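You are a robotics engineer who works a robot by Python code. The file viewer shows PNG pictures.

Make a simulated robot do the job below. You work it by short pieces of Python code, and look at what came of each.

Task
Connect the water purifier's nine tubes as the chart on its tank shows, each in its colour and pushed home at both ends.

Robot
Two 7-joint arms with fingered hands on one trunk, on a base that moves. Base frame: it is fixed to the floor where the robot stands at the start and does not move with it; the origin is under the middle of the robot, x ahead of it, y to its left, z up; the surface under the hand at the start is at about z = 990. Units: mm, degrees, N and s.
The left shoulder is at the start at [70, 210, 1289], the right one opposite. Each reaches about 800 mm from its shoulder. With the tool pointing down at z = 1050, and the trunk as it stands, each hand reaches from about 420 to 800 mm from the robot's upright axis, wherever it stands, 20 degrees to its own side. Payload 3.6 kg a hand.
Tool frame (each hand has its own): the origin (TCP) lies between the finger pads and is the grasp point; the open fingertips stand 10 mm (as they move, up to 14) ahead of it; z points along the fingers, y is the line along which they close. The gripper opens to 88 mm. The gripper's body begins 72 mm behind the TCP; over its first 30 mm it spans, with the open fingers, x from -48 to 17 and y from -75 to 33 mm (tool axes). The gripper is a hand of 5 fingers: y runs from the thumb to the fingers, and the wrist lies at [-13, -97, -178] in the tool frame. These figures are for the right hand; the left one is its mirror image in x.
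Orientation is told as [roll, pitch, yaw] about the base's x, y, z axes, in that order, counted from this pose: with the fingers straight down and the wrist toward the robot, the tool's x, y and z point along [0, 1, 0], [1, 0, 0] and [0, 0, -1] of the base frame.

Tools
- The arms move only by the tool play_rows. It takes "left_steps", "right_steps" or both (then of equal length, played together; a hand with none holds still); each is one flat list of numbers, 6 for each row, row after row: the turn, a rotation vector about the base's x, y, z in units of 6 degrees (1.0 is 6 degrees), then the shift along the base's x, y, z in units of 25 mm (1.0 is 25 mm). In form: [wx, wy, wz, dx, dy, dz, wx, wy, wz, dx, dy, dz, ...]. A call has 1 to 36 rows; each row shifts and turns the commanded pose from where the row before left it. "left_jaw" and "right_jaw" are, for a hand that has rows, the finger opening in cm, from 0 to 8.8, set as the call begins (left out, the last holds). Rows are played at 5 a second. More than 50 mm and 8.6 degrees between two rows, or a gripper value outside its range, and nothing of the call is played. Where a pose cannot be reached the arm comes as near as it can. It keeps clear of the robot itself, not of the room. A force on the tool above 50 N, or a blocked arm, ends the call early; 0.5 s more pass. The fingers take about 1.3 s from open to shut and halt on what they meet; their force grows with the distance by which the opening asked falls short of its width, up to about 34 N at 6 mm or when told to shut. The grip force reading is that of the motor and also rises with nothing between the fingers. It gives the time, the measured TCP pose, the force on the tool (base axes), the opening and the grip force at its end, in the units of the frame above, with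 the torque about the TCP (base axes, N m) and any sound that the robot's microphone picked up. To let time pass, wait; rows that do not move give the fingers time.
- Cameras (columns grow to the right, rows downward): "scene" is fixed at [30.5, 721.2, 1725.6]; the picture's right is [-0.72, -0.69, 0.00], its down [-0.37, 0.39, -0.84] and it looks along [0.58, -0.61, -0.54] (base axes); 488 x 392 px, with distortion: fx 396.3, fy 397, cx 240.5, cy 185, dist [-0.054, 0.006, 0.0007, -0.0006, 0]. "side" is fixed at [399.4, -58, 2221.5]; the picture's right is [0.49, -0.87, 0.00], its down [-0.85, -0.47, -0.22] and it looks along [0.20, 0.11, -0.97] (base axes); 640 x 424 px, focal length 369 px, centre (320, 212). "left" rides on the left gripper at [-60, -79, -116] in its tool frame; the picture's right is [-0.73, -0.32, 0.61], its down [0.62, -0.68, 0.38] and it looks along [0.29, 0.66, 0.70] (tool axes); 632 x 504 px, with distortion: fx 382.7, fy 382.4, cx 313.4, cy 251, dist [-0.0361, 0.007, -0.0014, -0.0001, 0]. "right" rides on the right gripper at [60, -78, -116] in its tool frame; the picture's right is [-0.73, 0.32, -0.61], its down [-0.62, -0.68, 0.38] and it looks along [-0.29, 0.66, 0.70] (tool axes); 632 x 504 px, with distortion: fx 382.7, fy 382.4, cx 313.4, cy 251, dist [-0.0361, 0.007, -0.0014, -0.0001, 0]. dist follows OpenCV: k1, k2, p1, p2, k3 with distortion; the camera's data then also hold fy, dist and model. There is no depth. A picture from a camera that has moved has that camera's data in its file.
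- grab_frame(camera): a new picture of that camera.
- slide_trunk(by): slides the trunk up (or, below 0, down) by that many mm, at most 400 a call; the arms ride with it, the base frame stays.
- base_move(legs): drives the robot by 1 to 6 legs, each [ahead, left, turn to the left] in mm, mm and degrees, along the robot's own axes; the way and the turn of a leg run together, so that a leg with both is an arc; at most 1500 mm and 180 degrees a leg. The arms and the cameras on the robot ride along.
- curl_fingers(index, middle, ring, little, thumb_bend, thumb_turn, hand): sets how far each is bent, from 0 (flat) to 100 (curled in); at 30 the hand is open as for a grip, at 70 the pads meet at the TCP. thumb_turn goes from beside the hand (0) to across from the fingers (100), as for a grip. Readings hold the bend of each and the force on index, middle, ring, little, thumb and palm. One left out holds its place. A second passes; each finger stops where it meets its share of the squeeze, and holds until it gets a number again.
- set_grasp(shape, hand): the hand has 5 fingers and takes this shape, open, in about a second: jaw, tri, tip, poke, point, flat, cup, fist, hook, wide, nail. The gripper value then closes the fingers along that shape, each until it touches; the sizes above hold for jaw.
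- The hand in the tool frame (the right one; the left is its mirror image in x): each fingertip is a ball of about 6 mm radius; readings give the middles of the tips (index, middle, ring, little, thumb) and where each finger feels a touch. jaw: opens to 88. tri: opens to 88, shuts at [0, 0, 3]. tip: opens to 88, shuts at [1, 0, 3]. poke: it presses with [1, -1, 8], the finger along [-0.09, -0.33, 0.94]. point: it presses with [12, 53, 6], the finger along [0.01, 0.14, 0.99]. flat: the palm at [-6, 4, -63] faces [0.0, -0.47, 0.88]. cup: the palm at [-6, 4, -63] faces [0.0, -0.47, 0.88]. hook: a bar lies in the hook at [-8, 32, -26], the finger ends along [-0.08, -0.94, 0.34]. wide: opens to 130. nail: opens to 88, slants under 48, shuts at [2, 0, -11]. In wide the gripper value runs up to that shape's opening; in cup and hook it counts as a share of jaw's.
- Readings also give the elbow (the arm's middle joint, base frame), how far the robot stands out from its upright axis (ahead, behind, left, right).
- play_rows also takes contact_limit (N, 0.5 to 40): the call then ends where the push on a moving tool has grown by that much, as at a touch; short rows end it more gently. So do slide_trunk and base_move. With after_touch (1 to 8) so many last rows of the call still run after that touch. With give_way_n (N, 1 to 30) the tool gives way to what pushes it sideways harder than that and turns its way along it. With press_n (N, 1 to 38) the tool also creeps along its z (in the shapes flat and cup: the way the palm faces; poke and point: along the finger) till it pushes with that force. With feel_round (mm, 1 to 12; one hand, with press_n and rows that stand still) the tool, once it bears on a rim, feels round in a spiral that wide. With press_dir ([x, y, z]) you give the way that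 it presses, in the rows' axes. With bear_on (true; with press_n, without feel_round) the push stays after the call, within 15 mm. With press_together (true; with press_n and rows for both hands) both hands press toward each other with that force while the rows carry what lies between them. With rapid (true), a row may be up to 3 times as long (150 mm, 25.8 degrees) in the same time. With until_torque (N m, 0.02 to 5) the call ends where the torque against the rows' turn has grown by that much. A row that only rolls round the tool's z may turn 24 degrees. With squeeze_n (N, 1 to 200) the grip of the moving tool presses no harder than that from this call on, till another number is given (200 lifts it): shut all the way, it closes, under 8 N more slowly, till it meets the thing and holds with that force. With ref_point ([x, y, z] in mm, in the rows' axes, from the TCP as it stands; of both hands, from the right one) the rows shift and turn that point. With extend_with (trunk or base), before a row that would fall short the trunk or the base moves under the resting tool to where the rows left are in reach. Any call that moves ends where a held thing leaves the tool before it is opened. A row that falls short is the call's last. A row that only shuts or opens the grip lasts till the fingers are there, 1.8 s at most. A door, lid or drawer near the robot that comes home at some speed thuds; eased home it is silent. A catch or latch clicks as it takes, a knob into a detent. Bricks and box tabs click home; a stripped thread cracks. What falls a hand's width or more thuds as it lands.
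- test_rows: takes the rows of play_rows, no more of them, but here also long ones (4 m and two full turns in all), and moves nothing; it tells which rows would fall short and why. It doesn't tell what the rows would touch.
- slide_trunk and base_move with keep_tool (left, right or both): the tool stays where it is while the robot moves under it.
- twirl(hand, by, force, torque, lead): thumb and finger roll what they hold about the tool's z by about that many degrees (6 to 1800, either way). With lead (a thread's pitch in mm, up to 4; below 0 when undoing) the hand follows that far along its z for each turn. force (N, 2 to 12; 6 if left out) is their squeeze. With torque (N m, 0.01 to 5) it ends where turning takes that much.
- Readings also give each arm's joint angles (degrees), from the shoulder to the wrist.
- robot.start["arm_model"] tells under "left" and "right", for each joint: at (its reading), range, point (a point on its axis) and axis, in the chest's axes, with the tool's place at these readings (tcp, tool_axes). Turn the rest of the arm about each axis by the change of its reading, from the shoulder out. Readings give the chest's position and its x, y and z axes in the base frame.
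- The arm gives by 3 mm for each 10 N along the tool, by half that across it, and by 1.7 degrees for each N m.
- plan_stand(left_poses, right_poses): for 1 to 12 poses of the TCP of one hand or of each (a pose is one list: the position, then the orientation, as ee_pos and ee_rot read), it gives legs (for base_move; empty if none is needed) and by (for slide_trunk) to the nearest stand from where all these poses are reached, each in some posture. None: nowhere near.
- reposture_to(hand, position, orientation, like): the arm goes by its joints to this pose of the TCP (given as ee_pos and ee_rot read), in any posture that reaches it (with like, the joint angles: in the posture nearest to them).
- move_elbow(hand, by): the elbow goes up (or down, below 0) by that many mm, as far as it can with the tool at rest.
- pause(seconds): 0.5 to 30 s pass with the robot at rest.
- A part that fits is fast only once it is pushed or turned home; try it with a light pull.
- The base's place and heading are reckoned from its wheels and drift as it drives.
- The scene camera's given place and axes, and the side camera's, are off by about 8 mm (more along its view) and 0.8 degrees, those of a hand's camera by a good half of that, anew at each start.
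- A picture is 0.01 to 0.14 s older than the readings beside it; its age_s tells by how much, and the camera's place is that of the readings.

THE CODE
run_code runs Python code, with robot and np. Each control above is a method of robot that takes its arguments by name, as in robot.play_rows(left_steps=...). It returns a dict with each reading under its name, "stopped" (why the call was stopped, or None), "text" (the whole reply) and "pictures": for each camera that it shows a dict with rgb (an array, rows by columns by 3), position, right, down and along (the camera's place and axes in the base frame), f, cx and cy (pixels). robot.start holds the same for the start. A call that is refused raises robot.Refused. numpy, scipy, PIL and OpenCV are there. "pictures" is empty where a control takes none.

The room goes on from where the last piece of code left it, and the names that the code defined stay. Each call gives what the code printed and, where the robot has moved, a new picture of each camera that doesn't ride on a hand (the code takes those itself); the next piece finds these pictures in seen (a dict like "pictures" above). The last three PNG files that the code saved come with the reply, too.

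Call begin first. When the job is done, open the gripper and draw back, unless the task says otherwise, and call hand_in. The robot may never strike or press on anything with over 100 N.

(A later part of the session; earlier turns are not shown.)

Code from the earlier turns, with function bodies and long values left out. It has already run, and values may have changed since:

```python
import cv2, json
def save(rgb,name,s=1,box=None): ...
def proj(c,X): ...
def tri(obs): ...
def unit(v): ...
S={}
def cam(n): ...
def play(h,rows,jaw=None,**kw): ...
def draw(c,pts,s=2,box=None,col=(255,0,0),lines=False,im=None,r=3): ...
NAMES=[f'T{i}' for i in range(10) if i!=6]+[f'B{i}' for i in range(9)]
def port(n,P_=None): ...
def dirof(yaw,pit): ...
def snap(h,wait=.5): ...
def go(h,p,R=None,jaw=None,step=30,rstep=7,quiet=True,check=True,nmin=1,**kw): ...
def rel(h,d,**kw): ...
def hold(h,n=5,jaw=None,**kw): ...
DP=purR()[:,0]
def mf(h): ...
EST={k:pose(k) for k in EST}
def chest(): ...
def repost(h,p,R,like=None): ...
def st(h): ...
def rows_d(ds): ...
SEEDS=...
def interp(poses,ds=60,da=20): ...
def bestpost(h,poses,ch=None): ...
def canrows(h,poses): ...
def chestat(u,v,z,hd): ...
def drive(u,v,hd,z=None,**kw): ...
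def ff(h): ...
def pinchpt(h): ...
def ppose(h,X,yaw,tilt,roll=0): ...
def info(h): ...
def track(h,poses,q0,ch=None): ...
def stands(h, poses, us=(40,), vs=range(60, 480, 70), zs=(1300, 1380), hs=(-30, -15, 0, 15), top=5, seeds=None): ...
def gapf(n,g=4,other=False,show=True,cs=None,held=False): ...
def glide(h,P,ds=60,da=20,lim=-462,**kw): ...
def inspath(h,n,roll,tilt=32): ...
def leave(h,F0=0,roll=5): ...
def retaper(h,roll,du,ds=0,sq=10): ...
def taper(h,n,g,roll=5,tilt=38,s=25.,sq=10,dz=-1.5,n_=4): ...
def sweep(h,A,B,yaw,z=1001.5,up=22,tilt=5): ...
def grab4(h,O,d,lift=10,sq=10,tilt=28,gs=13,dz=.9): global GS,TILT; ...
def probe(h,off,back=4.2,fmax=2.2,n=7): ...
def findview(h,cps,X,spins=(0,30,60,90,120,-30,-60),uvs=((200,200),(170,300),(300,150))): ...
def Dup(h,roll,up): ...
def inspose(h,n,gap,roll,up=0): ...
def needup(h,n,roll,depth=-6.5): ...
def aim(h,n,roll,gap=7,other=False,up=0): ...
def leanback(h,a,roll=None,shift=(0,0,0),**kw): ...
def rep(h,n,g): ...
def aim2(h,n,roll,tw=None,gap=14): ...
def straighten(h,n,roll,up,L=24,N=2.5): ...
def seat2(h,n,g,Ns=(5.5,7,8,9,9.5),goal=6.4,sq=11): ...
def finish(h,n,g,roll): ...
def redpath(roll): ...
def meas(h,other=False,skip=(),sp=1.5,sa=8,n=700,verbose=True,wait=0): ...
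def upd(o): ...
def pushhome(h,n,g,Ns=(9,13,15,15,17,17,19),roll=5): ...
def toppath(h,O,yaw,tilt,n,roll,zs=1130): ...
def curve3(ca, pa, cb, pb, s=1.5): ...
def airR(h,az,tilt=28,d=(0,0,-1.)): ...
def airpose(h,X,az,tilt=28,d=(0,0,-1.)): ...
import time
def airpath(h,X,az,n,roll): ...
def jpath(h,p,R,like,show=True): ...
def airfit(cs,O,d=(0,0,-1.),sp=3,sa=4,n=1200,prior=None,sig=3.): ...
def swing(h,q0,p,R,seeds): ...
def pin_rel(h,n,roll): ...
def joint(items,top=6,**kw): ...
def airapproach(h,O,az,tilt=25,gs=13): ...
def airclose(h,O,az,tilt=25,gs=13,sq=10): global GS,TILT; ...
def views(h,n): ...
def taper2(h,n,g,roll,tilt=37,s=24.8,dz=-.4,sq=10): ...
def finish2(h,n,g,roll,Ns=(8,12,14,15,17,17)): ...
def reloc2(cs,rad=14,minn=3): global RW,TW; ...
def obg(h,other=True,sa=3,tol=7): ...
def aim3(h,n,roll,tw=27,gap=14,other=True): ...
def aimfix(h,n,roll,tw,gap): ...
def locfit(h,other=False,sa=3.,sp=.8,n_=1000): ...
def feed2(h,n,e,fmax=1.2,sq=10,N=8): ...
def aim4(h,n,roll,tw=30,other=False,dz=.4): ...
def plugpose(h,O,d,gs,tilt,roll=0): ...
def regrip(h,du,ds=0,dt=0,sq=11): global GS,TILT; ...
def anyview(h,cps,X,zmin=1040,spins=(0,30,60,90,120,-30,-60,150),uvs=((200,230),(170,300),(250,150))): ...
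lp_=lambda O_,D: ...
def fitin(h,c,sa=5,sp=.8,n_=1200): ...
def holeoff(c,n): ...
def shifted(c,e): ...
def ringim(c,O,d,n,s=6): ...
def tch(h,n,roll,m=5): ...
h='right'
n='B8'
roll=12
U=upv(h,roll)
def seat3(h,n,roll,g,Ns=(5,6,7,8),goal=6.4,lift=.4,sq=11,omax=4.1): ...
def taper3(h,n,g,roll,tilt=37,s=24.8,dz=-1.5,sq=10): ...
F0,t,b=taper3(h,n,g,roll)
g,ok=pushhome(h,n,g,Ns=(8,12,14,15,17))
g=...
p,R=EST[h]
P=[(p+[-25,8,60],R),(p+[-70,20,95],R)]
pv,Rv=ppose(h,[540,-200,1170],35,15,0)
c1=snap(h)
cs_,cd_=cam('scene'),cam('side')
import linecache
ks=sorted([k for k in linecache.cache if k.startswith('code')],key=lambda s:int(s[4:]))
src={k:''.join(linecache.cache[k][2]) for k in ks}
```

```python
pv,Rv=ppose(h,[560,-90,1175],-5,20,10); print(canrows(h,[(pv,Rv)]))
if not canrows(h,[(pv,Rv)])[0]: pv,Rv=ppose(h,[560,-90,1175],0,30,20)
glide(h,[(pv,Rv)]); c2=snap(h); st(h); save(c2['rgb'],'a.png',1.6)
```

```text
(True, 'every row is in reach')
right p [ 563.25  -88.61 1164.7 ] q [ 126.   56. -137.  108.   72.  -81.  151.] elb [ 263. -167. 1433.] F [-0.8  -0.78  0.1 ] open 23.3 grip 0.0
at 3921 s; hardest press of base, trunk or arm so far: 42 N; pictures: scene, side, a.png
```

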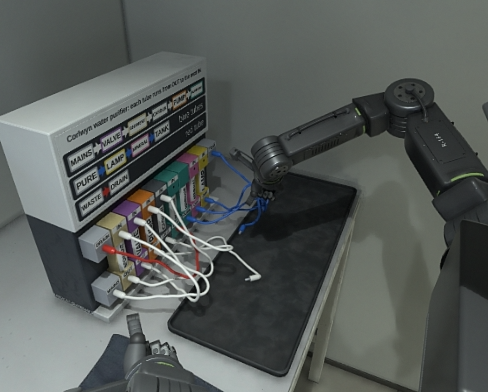

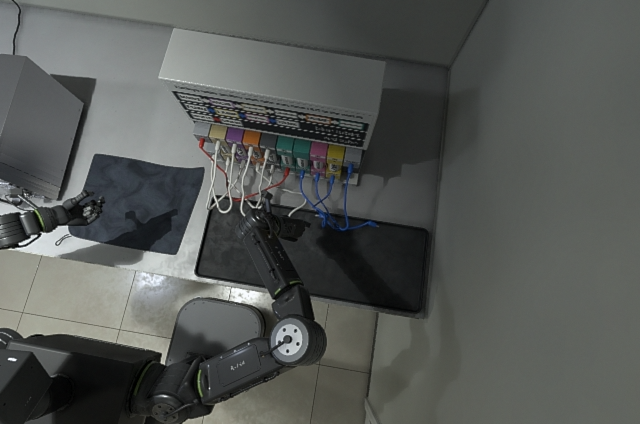

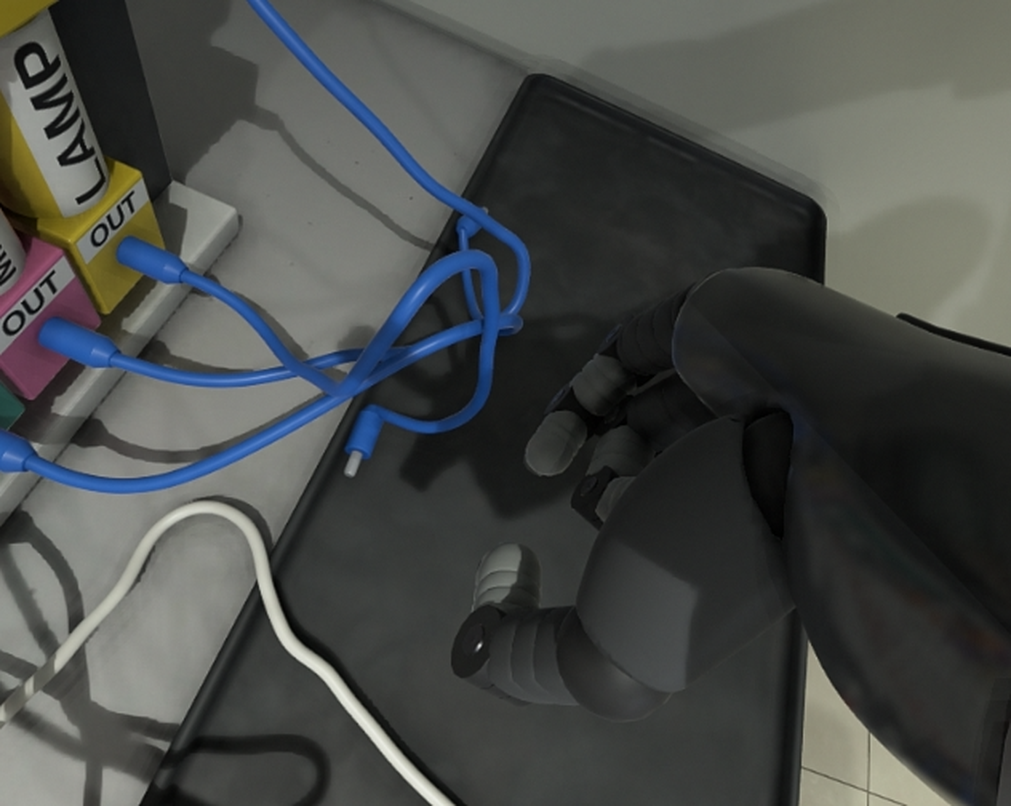

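```python
a1=[(168,270),(180,300),(183,335),(160,385),(125,425),(110,425),(125,395),(160,362),(205,353),(250,362),(295,385),(315,430),(317,480),(308,540),(292,570),(270,572),(248,550),(243,510)]
a2=[(183,275),(215,290),(245,310),(275,350),(305,375),(340,392),(352,385),(375,350),(405,310),(435,277),(468,259),(486,267),(491,300),(488,350),(484,395),(465,418),(435,427),(405,424),(378,413)]
print('b3'); B3=curve3(c2,a2,c1,a1,1.6)
b1_=[(0,427),(60,432),(150,445),(230,455),(300,472),(345,488),(385,510),(410,522),(415,505),(445,475),(470,445),(487,418)]
b2_=[(30,462),(90,484),(150,484),(220,460),(290,425),(360,382),(430,345),(480,328),(515,322),(480,315),(468,280),(463,232)]
print('b2'); B2=curve3(c2,b2_,c1,b1_,1.6)
```

```text
b3
[ 722.1 -180.1 1057.8] res 0.1
[ 706.1 -179.4 1057.5] res 0.1
[ 689.2 -175.4 1058.1] res 0.1
[ 663.7 -155.7 1070.9] res 0.2
[ 642.7 -141.2 1089.2] res 0.1
[ 625.  -133.2 1103.4] res 2.9
[ 620.7 -133.1 1112.2] res 0.8
[ 615.5 -136.9 1134.2] res 0.2
[ 623.2 -203.4 1067.5] res 0.2
[ 605.4 -153.6 1159.7] res 0.1
[ 596.7 -144.7 1182.8] res 0.3
[ 592.8 -170.9 1153.6] res 0.1
[ 587.2 -176.9 1131.6] res 0.2
[ 580.7 -178.6 1099.2] res 0.2
[ 574.1 -174.9 1070.8] res 0.2
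[ 577.7 -168.4 1056. ] res 0.1
[ 589.5 -184.8 1002.5] res 0.1
[ 604.3 -173.2 1015.7] res 0.2
[ 620.8 -179.1 1003.4] res 0.1
b2
[764.1 -92.1 985.2] res 65.8
[733.8 -93.  985.3] res 34.4
[ 709.3 -103.7  985.4] res 1.8
[ 664.5 -108.1 1053.7] res 0.1
[ 639.1 -121.1 1085.5] res 0.1
[ 624.  -151.9 1080.9] res 0.1
[ 609.7 -222.9 1018.4] res 0.1
[ 587.7 -248.7 1016.5] res 0.1
[ 574.5 -196.6 1100.3] res 0.1
[ 590.6 -253.9 1021.1] res 0.3
[ 606.7 -291.7 1000.8] res 0.2
[ 622.2 -320.9 1008.4] res 0.2
at 3921 s; hardest press of base, trunk or arm so far: 42 N; pictures: none, as the robot has not moved
```

```python
t0=time.time()
Lp=[ppose('left',(600,-158,1220),-125,8),ppose('left',(600,-158,1157),-125,8),ppose('left',(550,-90,1190),-115,8),ppose('left',(520,-20,1190),-105,10)]
kw=dict(vs=range(20,300,40),zs=(1320,1400),hs=(-30,-20,-10,0))
print(stands('left',interp(Lp),top=14,seeds=SEEDS,**kw))
for az in (35,50,65):
    X=np.array([500,-60,1100.]); PR=[airpose('right',X-90*dirof(az,0)+[0,0,25],az),airpose('right',X,az),airpose('right',X+[20,0,50],az,d=unit([.5,0,-.87])),ppose('right',[570,-90,1195],-1.4,27,42)]
    print(az,joint([('left',Lp),('right',PR)],top=6,**kw))
print(time.time()-t0)
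```

```text
[(24, 40, 60, 1320, -10), (22, 40, 60, 1400, -10), (22, 40, 20, 1400, -10), (22, 40, 20, 1320, -10), (21, 40, 140, 1320, -20), (21, 40, 20, 1320, 0), (20, 40, 100, 1320, -10), (20, 40, 100, 1320, -20), (20, 40, 20, 1400, 0), (19, 40, 220, 1320, -30), (19, 40, 140, 1400, -20), (19, 40, 100, 1400, -10), (19, 40, 100, 1400, -20), (18, 40, 220, 1400, -30)]
35 [(22, (40, 60, 1400, -10), [22, 25]), (21, (40, 140, 1320, -20), [21, 22]), (20, (40, 100, 1320, -20), [20, 24]), (20, (40, 60, 1320, -10), [24, 20]), (19, (40, 140, 1400, -20), [19, 28]), (19, (40, 100, 1400, -10), [19, 24])]
50 [(22, (40, 60, 1400, -10), [22, 25]), (21, (40, 60, 1320, -10), [24, 21]), (20, (40, 100, 1320, -10), [20, 20]), (20, (40, 100, 1320, -20), [20, 21]), (20, (40, 20, 1400, -10), [22, 20]), (19, (40, 100, 1400, -10), [19, 24])]
65 [(20, (40, 20, 1400, 0), [20, 21]), (17, (40, 20, 1400, -10), [22, 17]), (16, (40, 20, 1320, -10), [22, 16]), (12, (40, 60, 1400, 0), [12, 14]), (12, (40, 60, 1400, -10), [22, 12]), (12, (40, 60, 1320, 0), [12, 12])]
14.432577133178711
at 3921 s; hardest press of base, trunk or arm so far: 42 N; pictures: none, as the robot has not moved
```

```python
ch=chestat(40,100,1400,-10)
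for n_,r_ in (('T7',42),('T7',30),('T7',20),('T8',12),('T5',42)):
    w,Q,E=bestpost('right',inspath('right',n_,r_,29),ch); print(n_,r_,round(w),np.round(Q[0]),np.round(Q[-1]),np.round(E[-1]))
pv,Rv=ppose(h,[520,-110,1190],25,35,20); print(canrows(h,[(pv,Rv)])); glide(h,[(pv,Rv)])
upd(robot.slide_trunk(by=float(1400-chest()[0][2]))); drive(40,105,-10,contact_limit=15); st('right'); st('left')
```

```text
T7 42 24 [  99.   26. -114.   73.  -90.   55.  -31.] [  96.   19. -113.   61.  -95.   51.  -26.] [ 350. -246. 1418.]
T7 30 20 [ 102.   21. -119.   73.  -96.   60.  -26.] [  97.   15. -117.   61. -102.   57.  -22.] [ 358. -224. 1426.]
T7 20 16 [ 103.   16. -123.   72. -100.   65.  -23.] [  98.   11. -121.   59. -107.   62.  -20.] [ 365. -204. 1429.]
T8 12 13 [ 104.   18. -125.   72. -105.   68.  -25.] [  98.   14. -122.   60. -113.   64.  -23.] [ 360. -220. 1427.]
T5 42 23 [  99.   13. -115.   70.  -90.   56.  -20.] [  96.    7. -114.   57.  -96.   53.  -16.] [ 371. -182. 1419.]
(True, 'every row is in reach')
chest [  40.37  110.7  1399.5 ] heading -9.8
right p [ 455.69 -355.63 1241.2 ] q [ 136.   89. -136.  119.   67.  -64.  116.] elb [  50. -414. 1403.] F [ 0.76  0.05 -0.8 ] open 23.3 grip 0.1
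left p [ 536.28  153.24 1347.9 ] q [ 117.   71. -109.  135. -102.   39.   29.] elb [ 306.  563. 1449.] F [-0.74  0.9   1.  ] open 32.3 grip 0.0
at 3931 s; hardest press of base, trunk or arm so far: 42 N; pictures: scene, side
```

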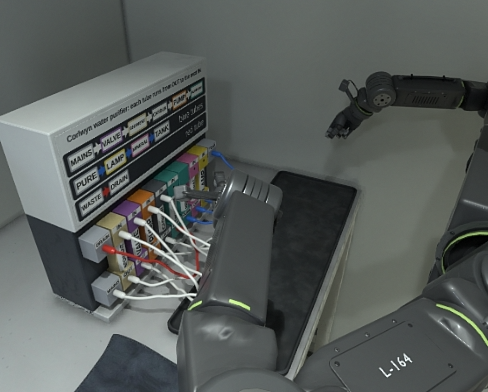

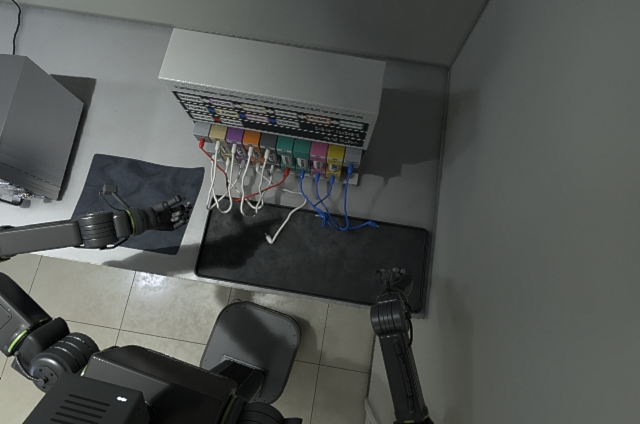

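```python
az=45; X=np.array([500,-60,1100.])
PR=[airpose('right',(450,-200,1230),30),airpose('right',X-90*dirof(az,0)+[0,0,25],az),airpose('right',X,az),airpose('right',X+[20,0,50],az,d=unit([.5,0,-.87])),ppose('right',[570,-90,1195],-1.4,27,42)]+inspath('right','T7',42,29)
w,Qs,Es=track('right',interp(PR),SEEDS)
for i in np.argsort(-w)[:4]: print(round(w[i]),np.round(Qs[0,i]),np.round(Qs[5,i]),np.round(Qs[-1,i]),np.round(Es[:,i,1].min()))
i=w.argmax(); qR=jpath('right',*PR[0],Qs[0,i])
w,Q,E=bestpost('left',Lp); print(w,np.round(Q[0]),np.round(Q[-1])); print(canrows('left',[ppose('left',(540,50,1280),-100,8)]+Lp))
```

```text
23 [  89.   80. -103.  108.  -22.   50.   18.] [ 69.  50. -99.  90. -23.  47.   5.] [  95.   21. -113.   61.  -95.   51.  -27.] -415.0
22 [ 75.  81. -88. 108. -26.  51.  21.] [ 65.  50. -92.  90. -28.  48.   9.] [  95.   21. -112.   61.  -95.   51.  -27.] -415.0
22 [ 75.  81. -88. 108. -26.  51.  21.] [ 65.  50. -92.  90. -28.  48.   9.] [  95.   21. -112.   61.  -95.   51.  -27.] -415.0
22 [ 74.  81. -87. 108. -26.  51.  21.] [ 64.  50. -92.  90. -29.  48.   9.] [  95.   21. -112.   61.  -95.   51.  -27.] -415.0
margin [30.] [ 82.  81. -95. 108. -24.  51.  20.]
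  tcp [ 454. -354. 1241.] wrist [ 334. -344. 1405.] elbow [  51. -415. 1403.]
  tcp [ 502. -355. 1271.] wrist [ 341. -347. 1395.] elbow [  57. -416. 1406.]
  tcp [ 532. -336. 1298.] wrist [ 349. -350. 1384.] elbow [  65. -416. 1407.]
  tcp [ 543. -299. 1310.] wrist [ 357. -352. 1371.] elbow [  73. -416. 1405.]
  tcp [ 534. -256. 1302.] wrist [ 364. -353. 1357.] elbow [  82. -416. 1401.]
  tcp [ 505. -217. 1272.] wrist [ 371. -354. 1340.] elbow [  90. -416. 1395.]
  tcp [ 459. -195. 1227.] wrist [ 376. -354. 1322.] elbow [  97. -415. 1386.]
16.962263728010356 [ 85.  -5. -85.  59.  63. -59.  46.] [ 101.   18. -111.  109.   54.  -62.  103.]
(True, 'every row is in reach')
at 3931 s; hardest press of base, trunk or arm so far: 42 N; pictures: scene, side
```

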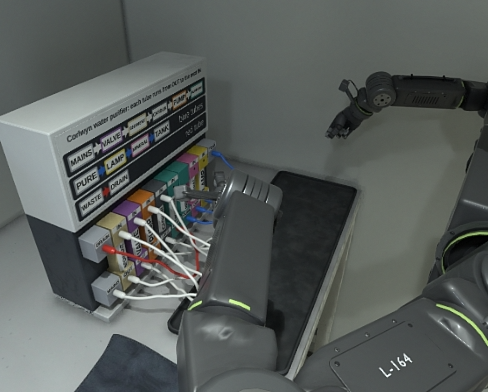

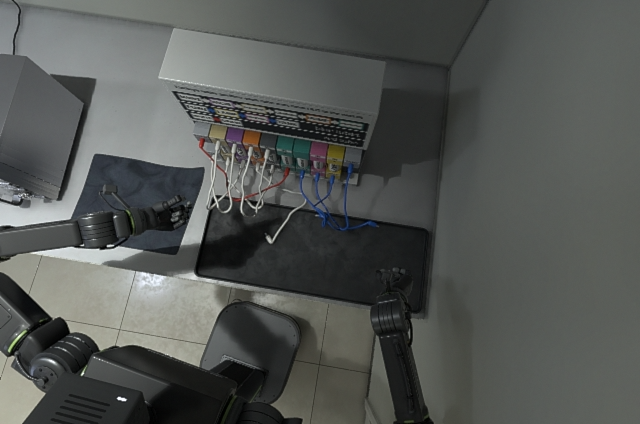

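```python
pR=airpose('right',(500,-310,1190),25); qR=jpath('right',*pR,[80,81,-95,108,-24,51,20],show=True)
assert qR[1]<90
repost('right',*pR,like=qR); cr=snap('right'); reloc2([cr],minn=2)
h='left'; hold(h,3,jaw=2.2,squeeze_n=20)
P=[ppose(h,(540,50,1280),-100,8),ppose(h,(590,-130,1235),-125,8)]; glide(h,P); cl=snap(h); st(h)
save(draw(cl,B3[[4,5,6,7,9,11,12,13,14]],1.6,None,(255,0,255)),'a.png'); save(draw(cr,np.array([port(k) for k in NAMES]),1.6,None,(0,255,0)),'b.png')
```

```text
margin [-1.] [ 76.  72. -93.  78. -17.  65.   8.]
  tcp [ 454. -354. 1241.] wrist [ 334. -344. 1405.] elbow [  51. -415. 1403.]
  tcp [ 513. -381. 1272.] wrist [ 351. -367. 1395.] elbow [  63. -416. 1410.]
  tcp [ 553. -386. 1297.] wrist [ 368. -389. 1382.] elbow [  78. -416. 1412.]
  tcp [ 574. -372. 1304.] wrist [ 384. -408. 1364.] elbow [  95. -415. 1409.]
  tcp [ 576. -347. 1286.] wrist [ 398. -426. 1342.] elbow [ 111. -414. 1400.]
  tcp [ 555. -321. 1244.] wrist [ 408. -442. 1315.] elbow [ 126. -411. 1387.]
  tcp [ 509. -305. 1187.] wrist [ 413. -457. 1282.] elbow [ 138. -407. 1368.]
right p [ 509.71 -305.02 1186.8 ] q [ 80.  73. -97.  79. -16.  65.   8.] elb [ 135. -409. 1369.] F [ 0.54  0.34 -0.4 ] open 23.3 grip 0.0
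reloc2: too few [['T8']]
left p [ 589.97 -129.21 1221.7 ] q [ 104.    0. -112.   72.  -96.   44. -122.] elb [ 433.  232. 1470.] F [ 0.19  0.25 -0.6 ] open 21.4 grip 0.1
at 3949 s; hardest press of base, trunk or arm so far: 42 N; pictures: scene, side, a.png, b.png
```

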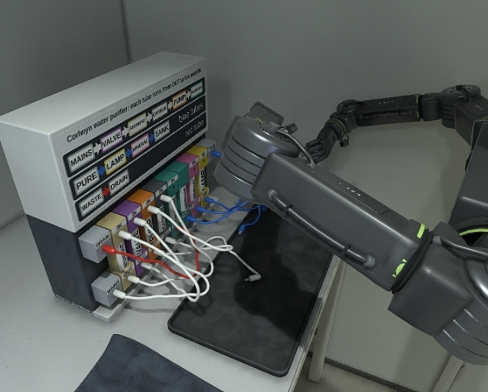

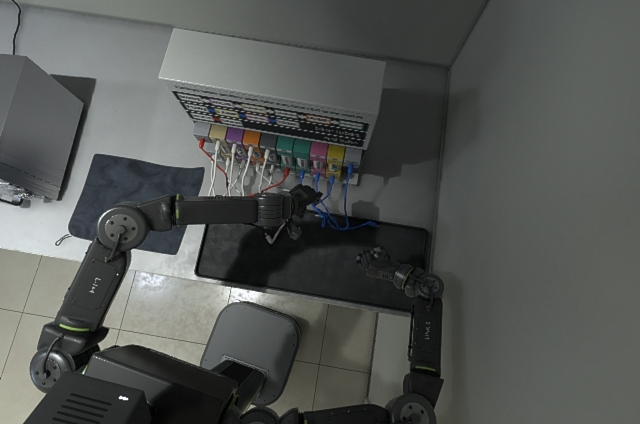

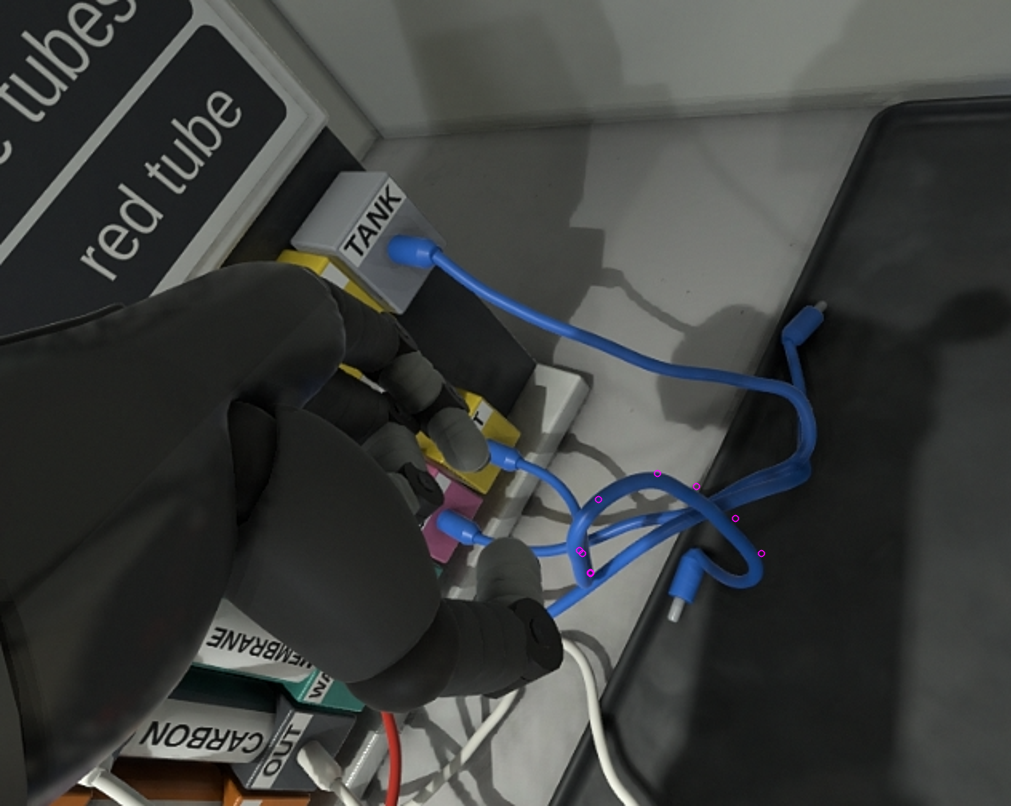

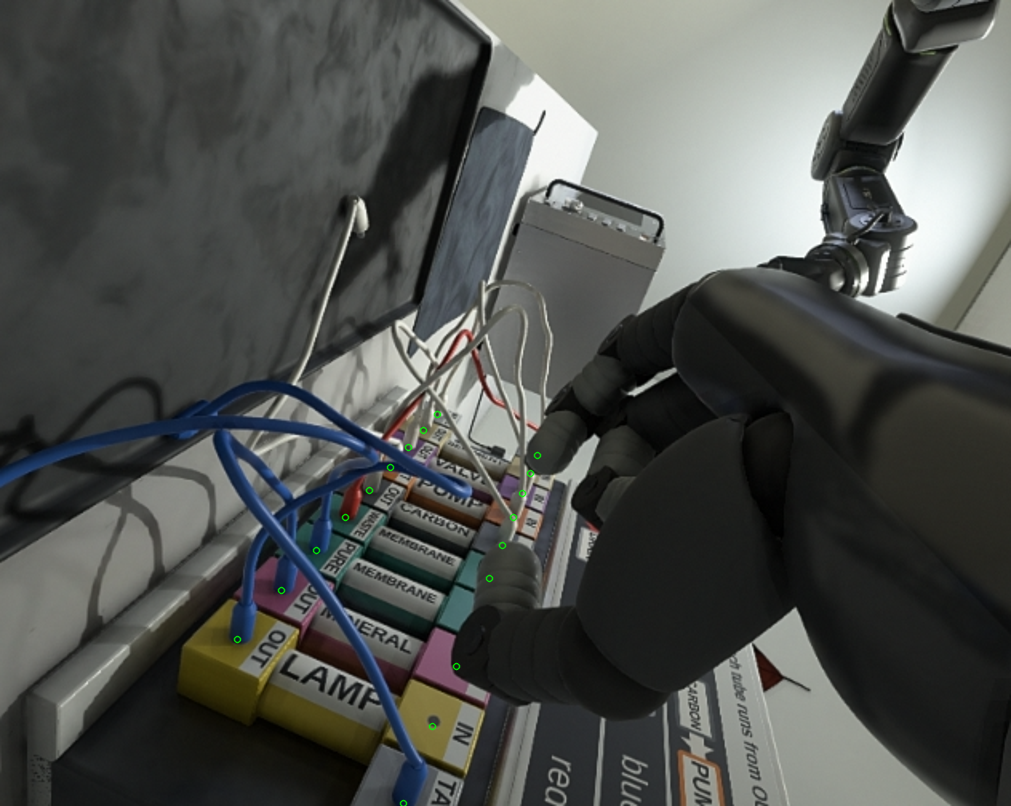

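```python
A_,res=tri([(cl,np.array([632,484])/1.6),(cr,np.array([467,489])/1.6)]); print(A_,res)
Xa=np.array([599,-160,1162.]) if np.linalg.norm(A_-[599,-160,1162])>12 else A_
go(h,*ppose(h,Xa+[0,0,22],-125,5),step=10,contact_limit=3); cl=snap(h); cr=snap('right',0)
tp=EST[h][0]+np.array(S[h+'_fingertips'])[[0,4]]@EST[h][1].T
save(draw(cl,np.vstack([Xa,tp]),1.5,None,(255,0,255)),'a.png'); save(draw(cr,np.vstack([Xa,tp]),1.5,None,(255,0,255)),'b.png')
```

```text
[ 595.6  -162.44 1161.53] [array([-0.6, -0.7]), array([-0.1, -0.6])]
at 3953 s; hardest press of base, trunk or arm so far: 42 N; pictures: scene, side, a.png, b.png
```

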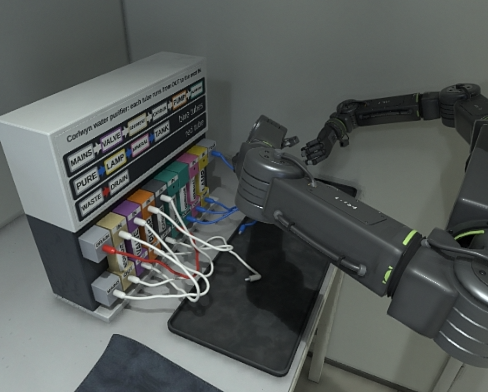

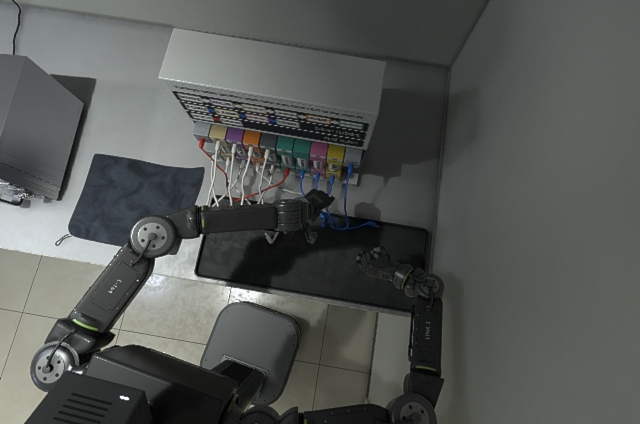

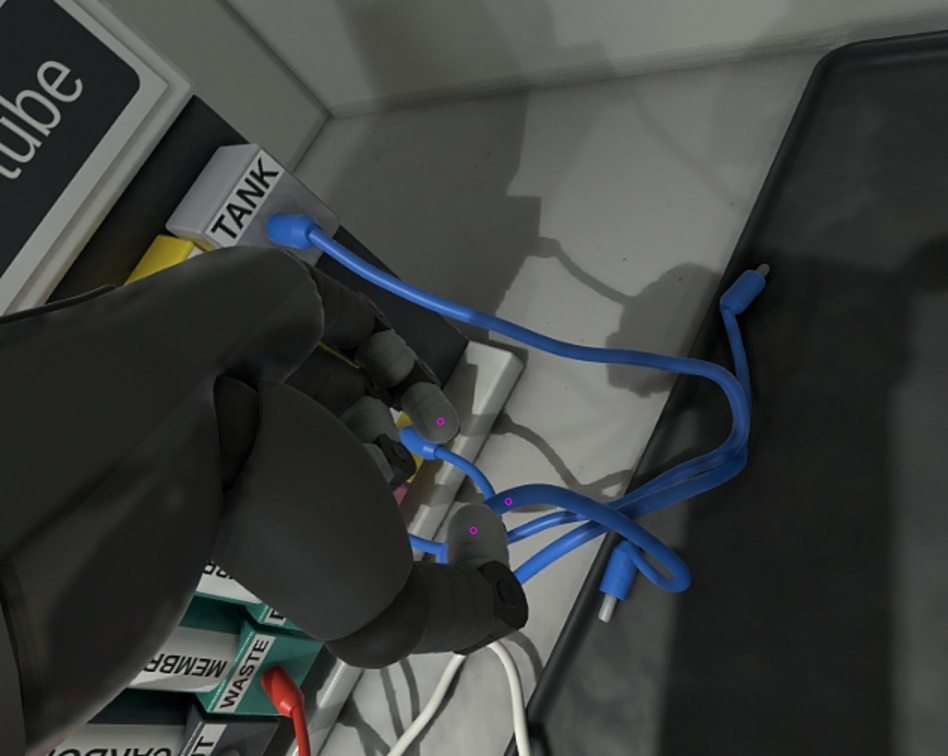

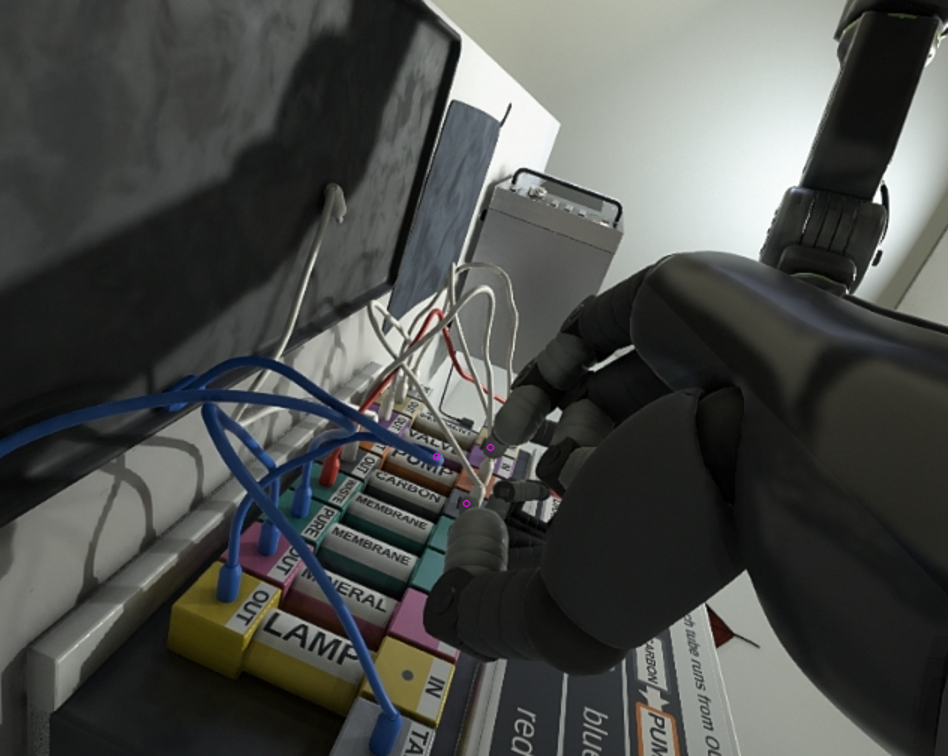

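```python
go(h,*ppose(h,Xa+[0,0,-7],-125,5),step=4,contact_limit=2.5); c1_=snap(h); print(pinchpt(h))
hold(h,9,jaw=0,squeeze_n=5); info(h); c2_=snap(h); print(S[h+'_opening'])
rel(h,[0,0,15],step=4); c3_=snap(h); info(h)
save(np.hstack([x['rgb'][180:460,230:560] for x in (c1_,c2_,c3_)]),'a.png',1.5)
```

```text
[ 595.42 -160.91 1153.73]
   bend [75.0, 100.0] [50.0, 100.0] I [-2.6, 5.1, -9.6] M [5.8, -2.5, -48.1] T [-2.2, -11.0, -12.4] ff [0.0, 0.0, 0.0] touch []
1.0
   bend [75.0, 100.0] [50.0, 100.0] I [-2.6, 5.1, -9.6] M [5.8, -2.5, -48.1] T [-2.2, -11.0, -12.4] ff [0.0, 0.0, 0.0] touch []
at 3961 s; hardest press of base, trunk or arm so far: 42 N; pictures: scene, side, a.png
```

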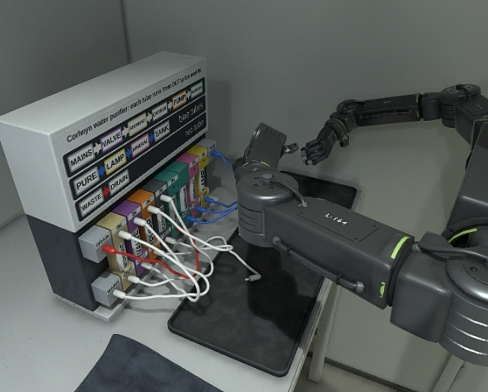

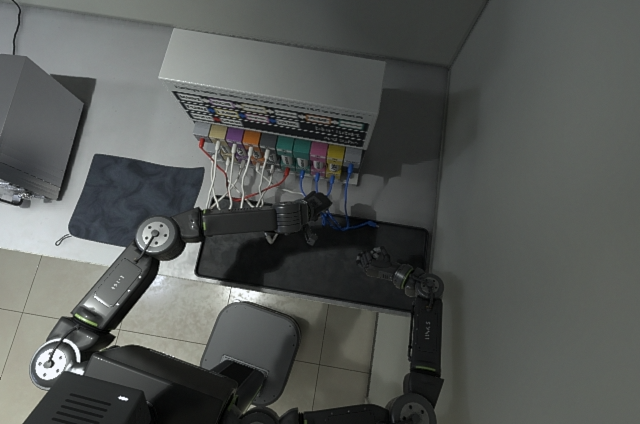

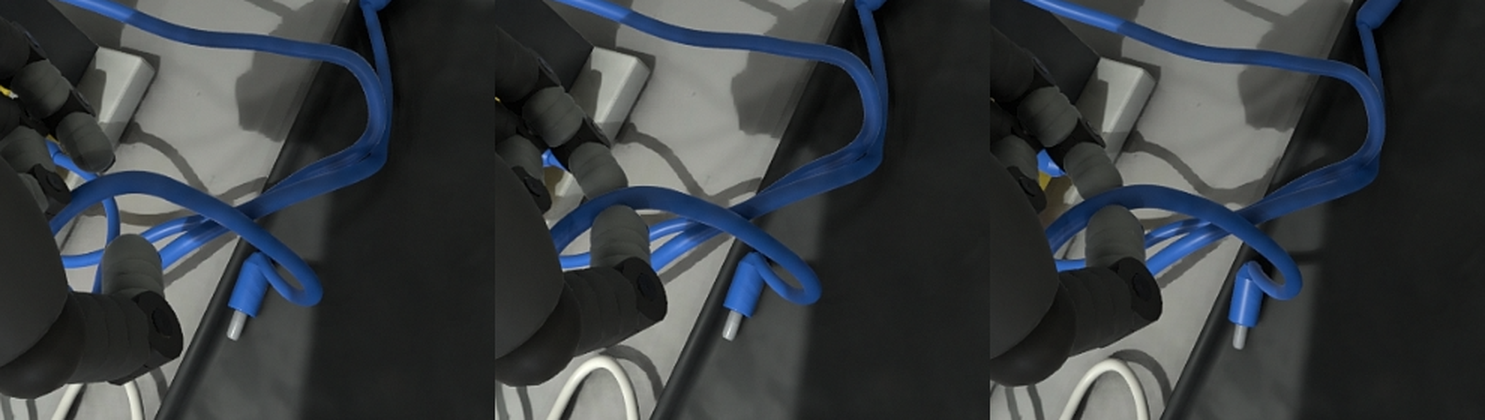

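```python
a=[]
for X,yaw in [((570,-145,1195),-128),((540,-110,1210),-130),((520,-70,1210),-125)]:
    o=go(h,*ppose(h,X,yaw,6),step=7,rstep=3,contact_limit=3); c_=snap(h); a.append(c_['rgb']); print(np.round(pinchpt(h)),np.round(mf(h),1),S[h+'_finger forces'][:5])
save(np.hstack(a),'a.png',.8); upd(robot.pause(seconds=1)); cl=snap('left',0); cr=snap('right',0); save(cr['rgb'],'c.png',1.3); st(h)
```

```text
STOPPED: stopped in row 6 (left hand): the force on the tool changed by as much as was asked; the c
[ 571. -146. 1192.] [ 2.6 -0.8 -2.4] [0.0, 0.1, 0.0, 0.0, 0.1]
STOPPED: stopped in row 4 (left hand): the force on the tool changed by as much as was asked; the c
go left err [ 25.29 -27.73 -13.54] rot [ 0.01 -0.14  1.57] q [  87.    2.  -93.   75. -118.   57. -125.]
[ 566. -139. 1196.] [ 3.2 -1.2 -2.9] [0.0, 0.1, 0.0, 0.0, 0.0]
STOPPED: stopped in row 3 (left hand): the force on the tool changed by as much as was asked; the c
go left err [ 41.73 -62.71 -13.34] rot [ 0.   -0.   -3.33] q [  87.    3.  -93.   77. -119.   58. -123.]
[ 562. -134. 1196.] [ 4.4 -1.  -3.9] [0.1, 0.1, 0.0, 0.1, 0.0]
left p [ 563.55 -133.15 1186.6 ] q [  87.    3.  -93.   77. -119.   58. -123.] elb [ 444.  240. 1388.] F [ 4.54 -0.65 -4.4 ] open 0.0 grip 5.2
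at 3970 s; hardest press of base, trunk or arm so far: 42 N; pictures: scene, side, a.png, c.png
```

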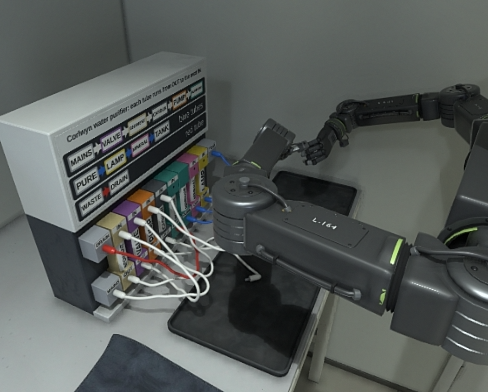

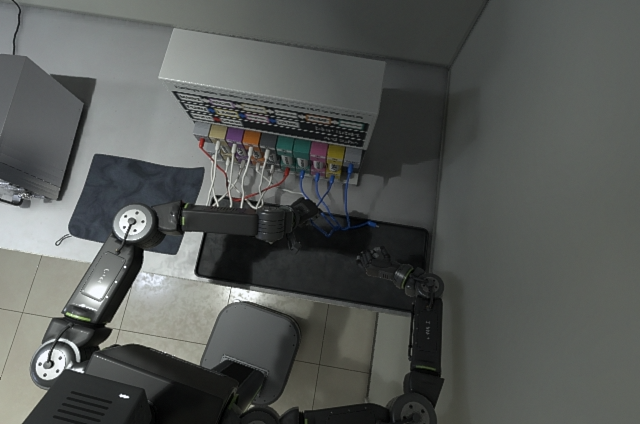

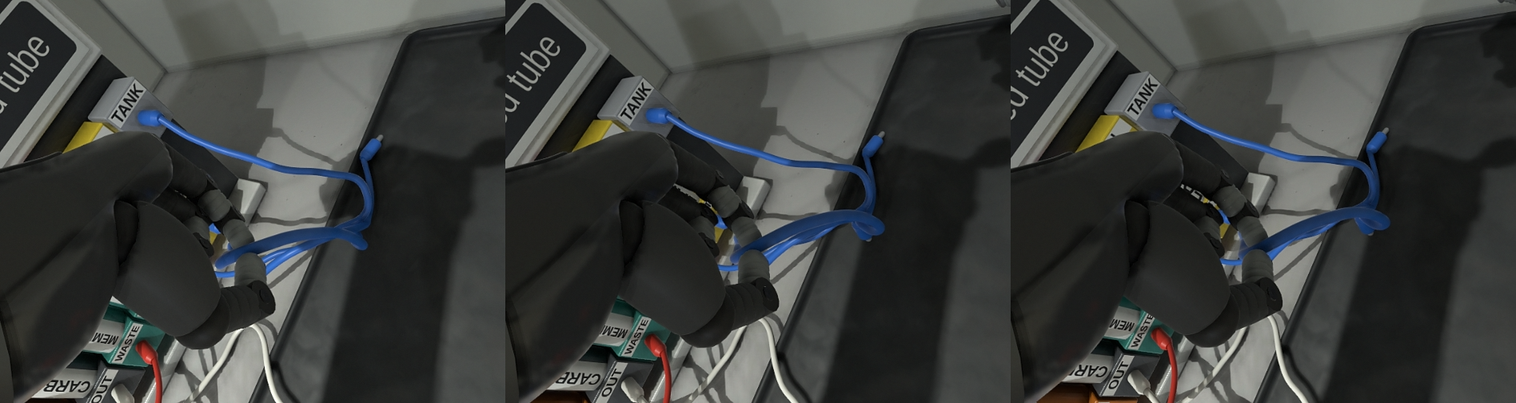

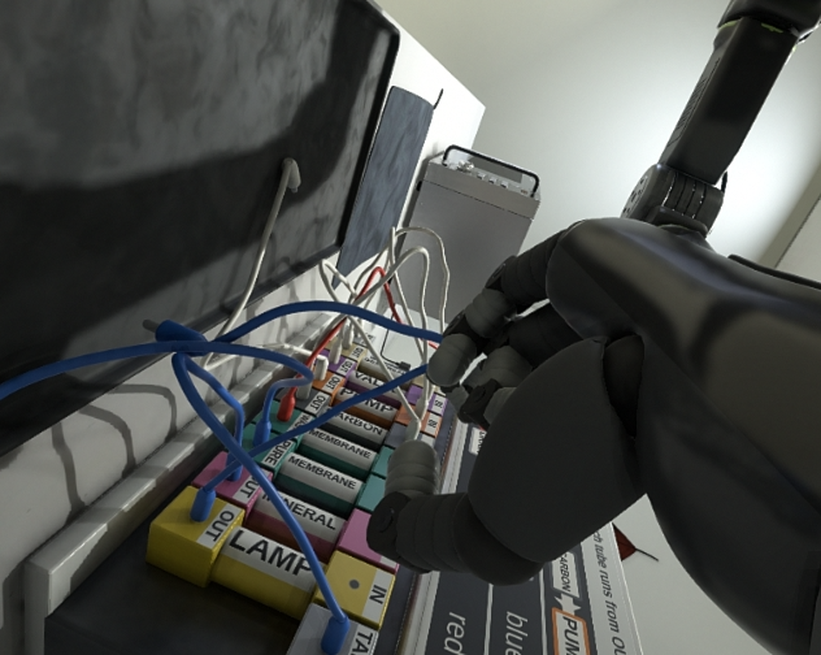

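```python
rel(h,[18,-6,-14],step=5); hold(h,3); print(mf(h),pinchpt(h)); cl=snap('left',0); cr=snap('right',0); info(h)
u=proj(cr,port('B8')-15*DP)[0].astype(int)
save(cr['rgb'],'c.png',1.5); save(np.hstack([cv2.resize(cl['rgb'][220:420,230:500],(810,600),interpolation=cv2.INTER_CUBIC),cv2.resize(cr['rgb'][u[1]-50:u[1]+50,u[0]-50:u[0]+50],(600,600),interpolation=cv2.INTER_CUBIC)]),'a.png')
```

```text
[ 0.2  -0.05 -0.56] [ 579.81 -140.   1182.35]
   bend [74.0, 100.0] [50.0, 100.0] I [-3.7, 7.0, -8.2] M [5.8, -2.5, -48.1] T [-1.8, -8.1, -11.9] ff [0.1, 0.0, 0.0] touch []
at 3973 s; hardest press of base, trunk or arm so far: 42 N; pictures: scene, side, c.png, a.png
```

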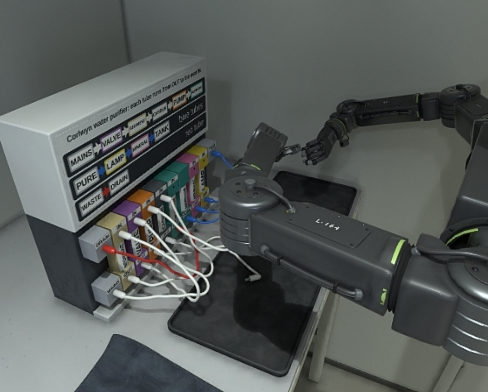

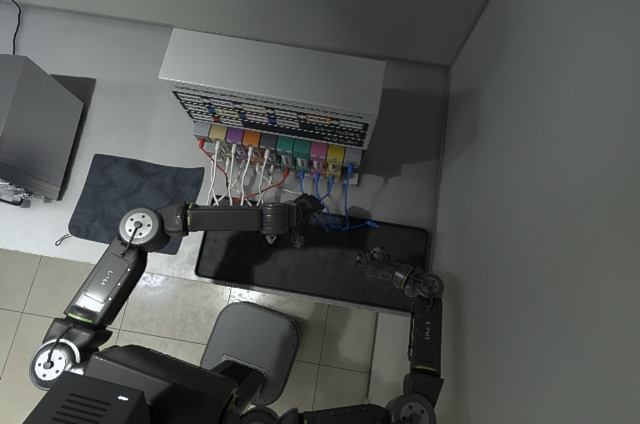

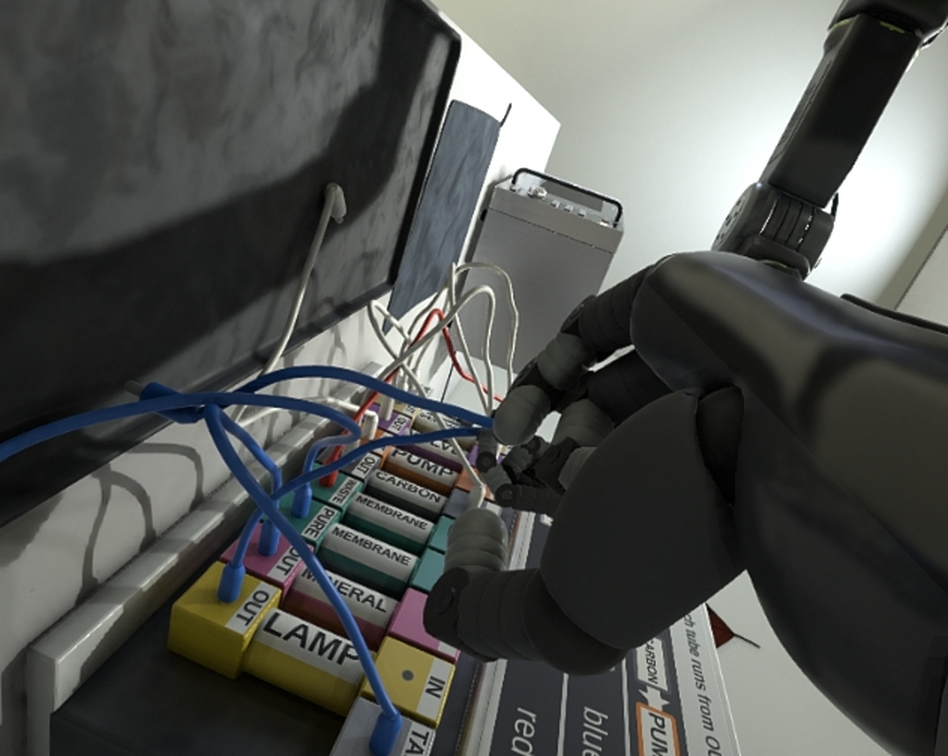

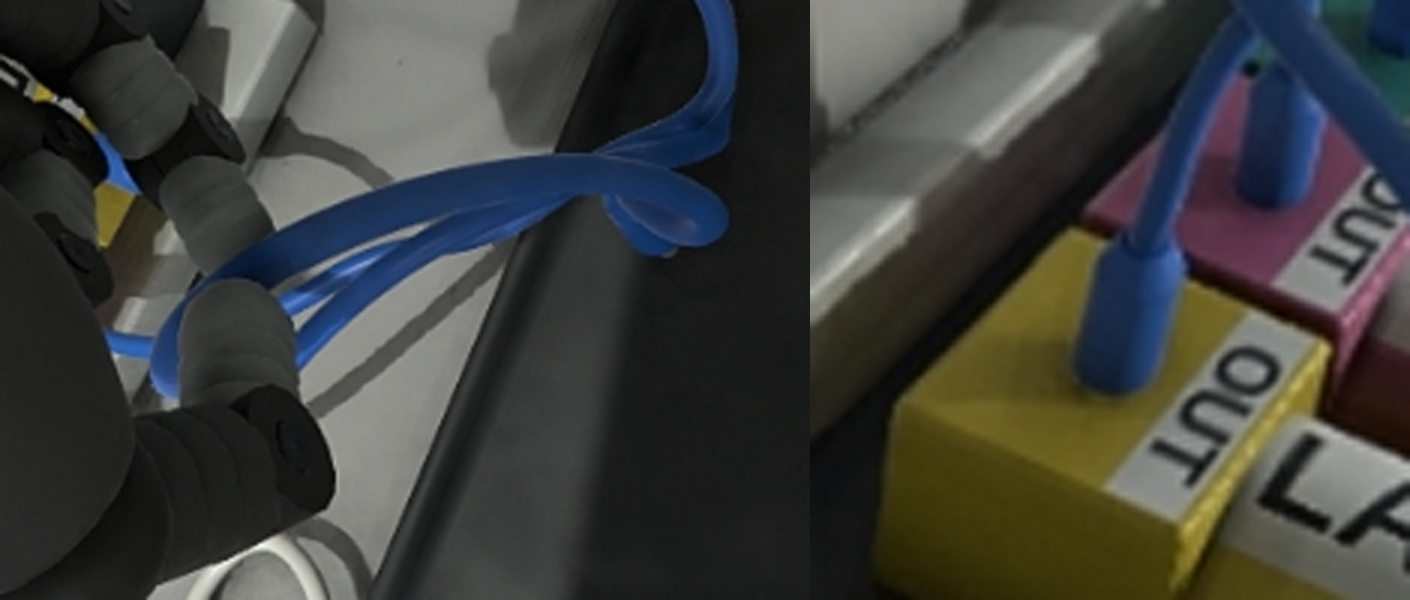

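```python
T_,res=tri([(cl,np.array([230+645/3,220+205/3])),(cr,np.array([200,412])/1.5)]); print(T_,res)
N_,res=tri([(cl,np.array([230+668/3,220+256/3])),(cr,np.array([127,385])/1.5)]); print(N_,res)
box=(40,200,340,360); save(draw(cr,np.array([T_,N_]),3.4,box,(255,0,255)),'a.png')
```

```text
[ 592.34 -207.76 1044.16] [array([-4.6, -3.9]), array([-0.4, -5.4])]
[ 596.61 -207.89 1002.69] [array([-2.2, -1.8]), array([-0.2, -2.8])]
at 3973 s; hardest press of base, trunk or arm so far: 42 N; pictures: a.png
```

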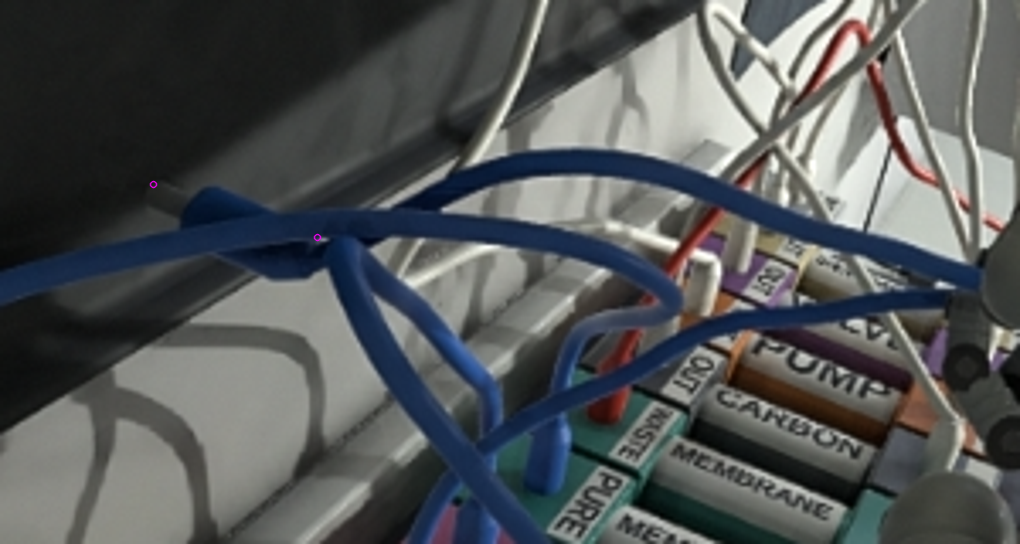

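```python
P=[ppose(h,(580,-130,1181),-148,6),ppose(h,(584,-102,1181),-160,6)]; print(canrows(h,P))
a=[]
for p,R in P:
    o=go(h,p,R,step=6,rstep=3,contact_limit=2.5); c_=snap(h); a.append(c_['rgb']); print(np.round(pinchpt(h)),np.round(mf(h),1))
upd(robot.pause(seconds=1.5)); cl=snap('left',0); cr=snap('right',0); save(cl['rgb'],'a.png',1.5); save(cr['rgb'],'b.png',1.5); st(h)
```

```text
(False, 'left hand would fall short: row 5 (row 5: joint 7 at its end (1 is at the shoulder); short by 13.0 mm and 5.0 degrees; another posture of the arm reaches the last pose; with extend_with the robot looks for a place from which the rows are in reach)')
[ 581. -131. 1182.] [ 0.3  0.2 -0.5]
Traceback (most recent call last):
  File "code498", line 5, in <module>
    o=go(h,p,R,step=6,rstep=3,contact_limit=2.5); c_=snap(h); a.append(c_['rgb']); print(np.round(pinchpt(h)),np.round(mf(h),1))
RuntimeError: NOT REACHABLE left hand would fall short: row 2 (row 2: joint 7 at its end (1 is at the shoulder); short by 13.0 mm and 6.0 degrees; another posture of the arm reaches the last pose; with extend_with the robot looks for a place from which the rows are in reach)
at 3975 s; hardest press of base, trunk or arm so far: 42 N; pictures: scene, side
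```

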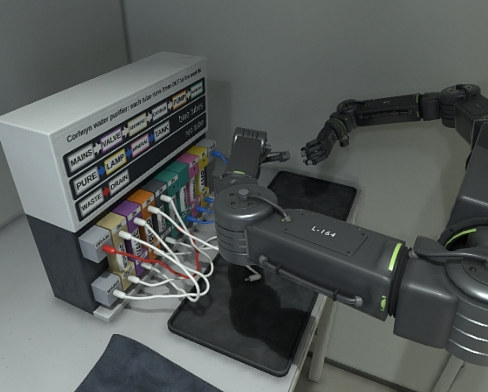

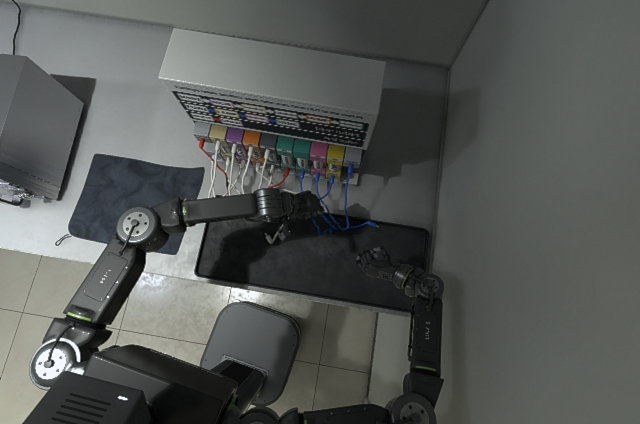

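```python
st(h); p,R=ppose(h,(584,-100,1181),-147,6); print(canrows(h,[(p,R)]))
o=go(h,p,R,step=6,rstep=3,contact_limit=2.5); print(np.round(pinchpt(h)),np.round(mf(h),1))
upd(robot.pause(seconds=1.5)); cl=snap('left',0); cr=snap('right',0); save(cl['rgb'],'a.png',1.5); save(cr['rgb'],'b.png',1.5); st(h)
```

```text
left p [ 582.3  -132.02 1171.7 ] q [  83.    3.  -90.   66. -103.   50. -160.] elb [ 440.  239. 1368.] F [ 0.32 -0.01  0.2 ] open 1.1 grip 4.9
(True, 'every row is in reach')
[ 584. -100. 1181.] [ 0.3  0.2 -0.5]
left p [ 583.87  -99.91 1169.4 ] q [  83.    9.  -90.   73. -103.   50. -158.] elb [ 445.  275. 1364.] F [ 0.51 -1.56 -0.8 ] open 1.1 grip 5.1
at 3979 s; hardest press of base, trunk or arm so far: 42 N; pictures: scene, side, a.png, b.png
```

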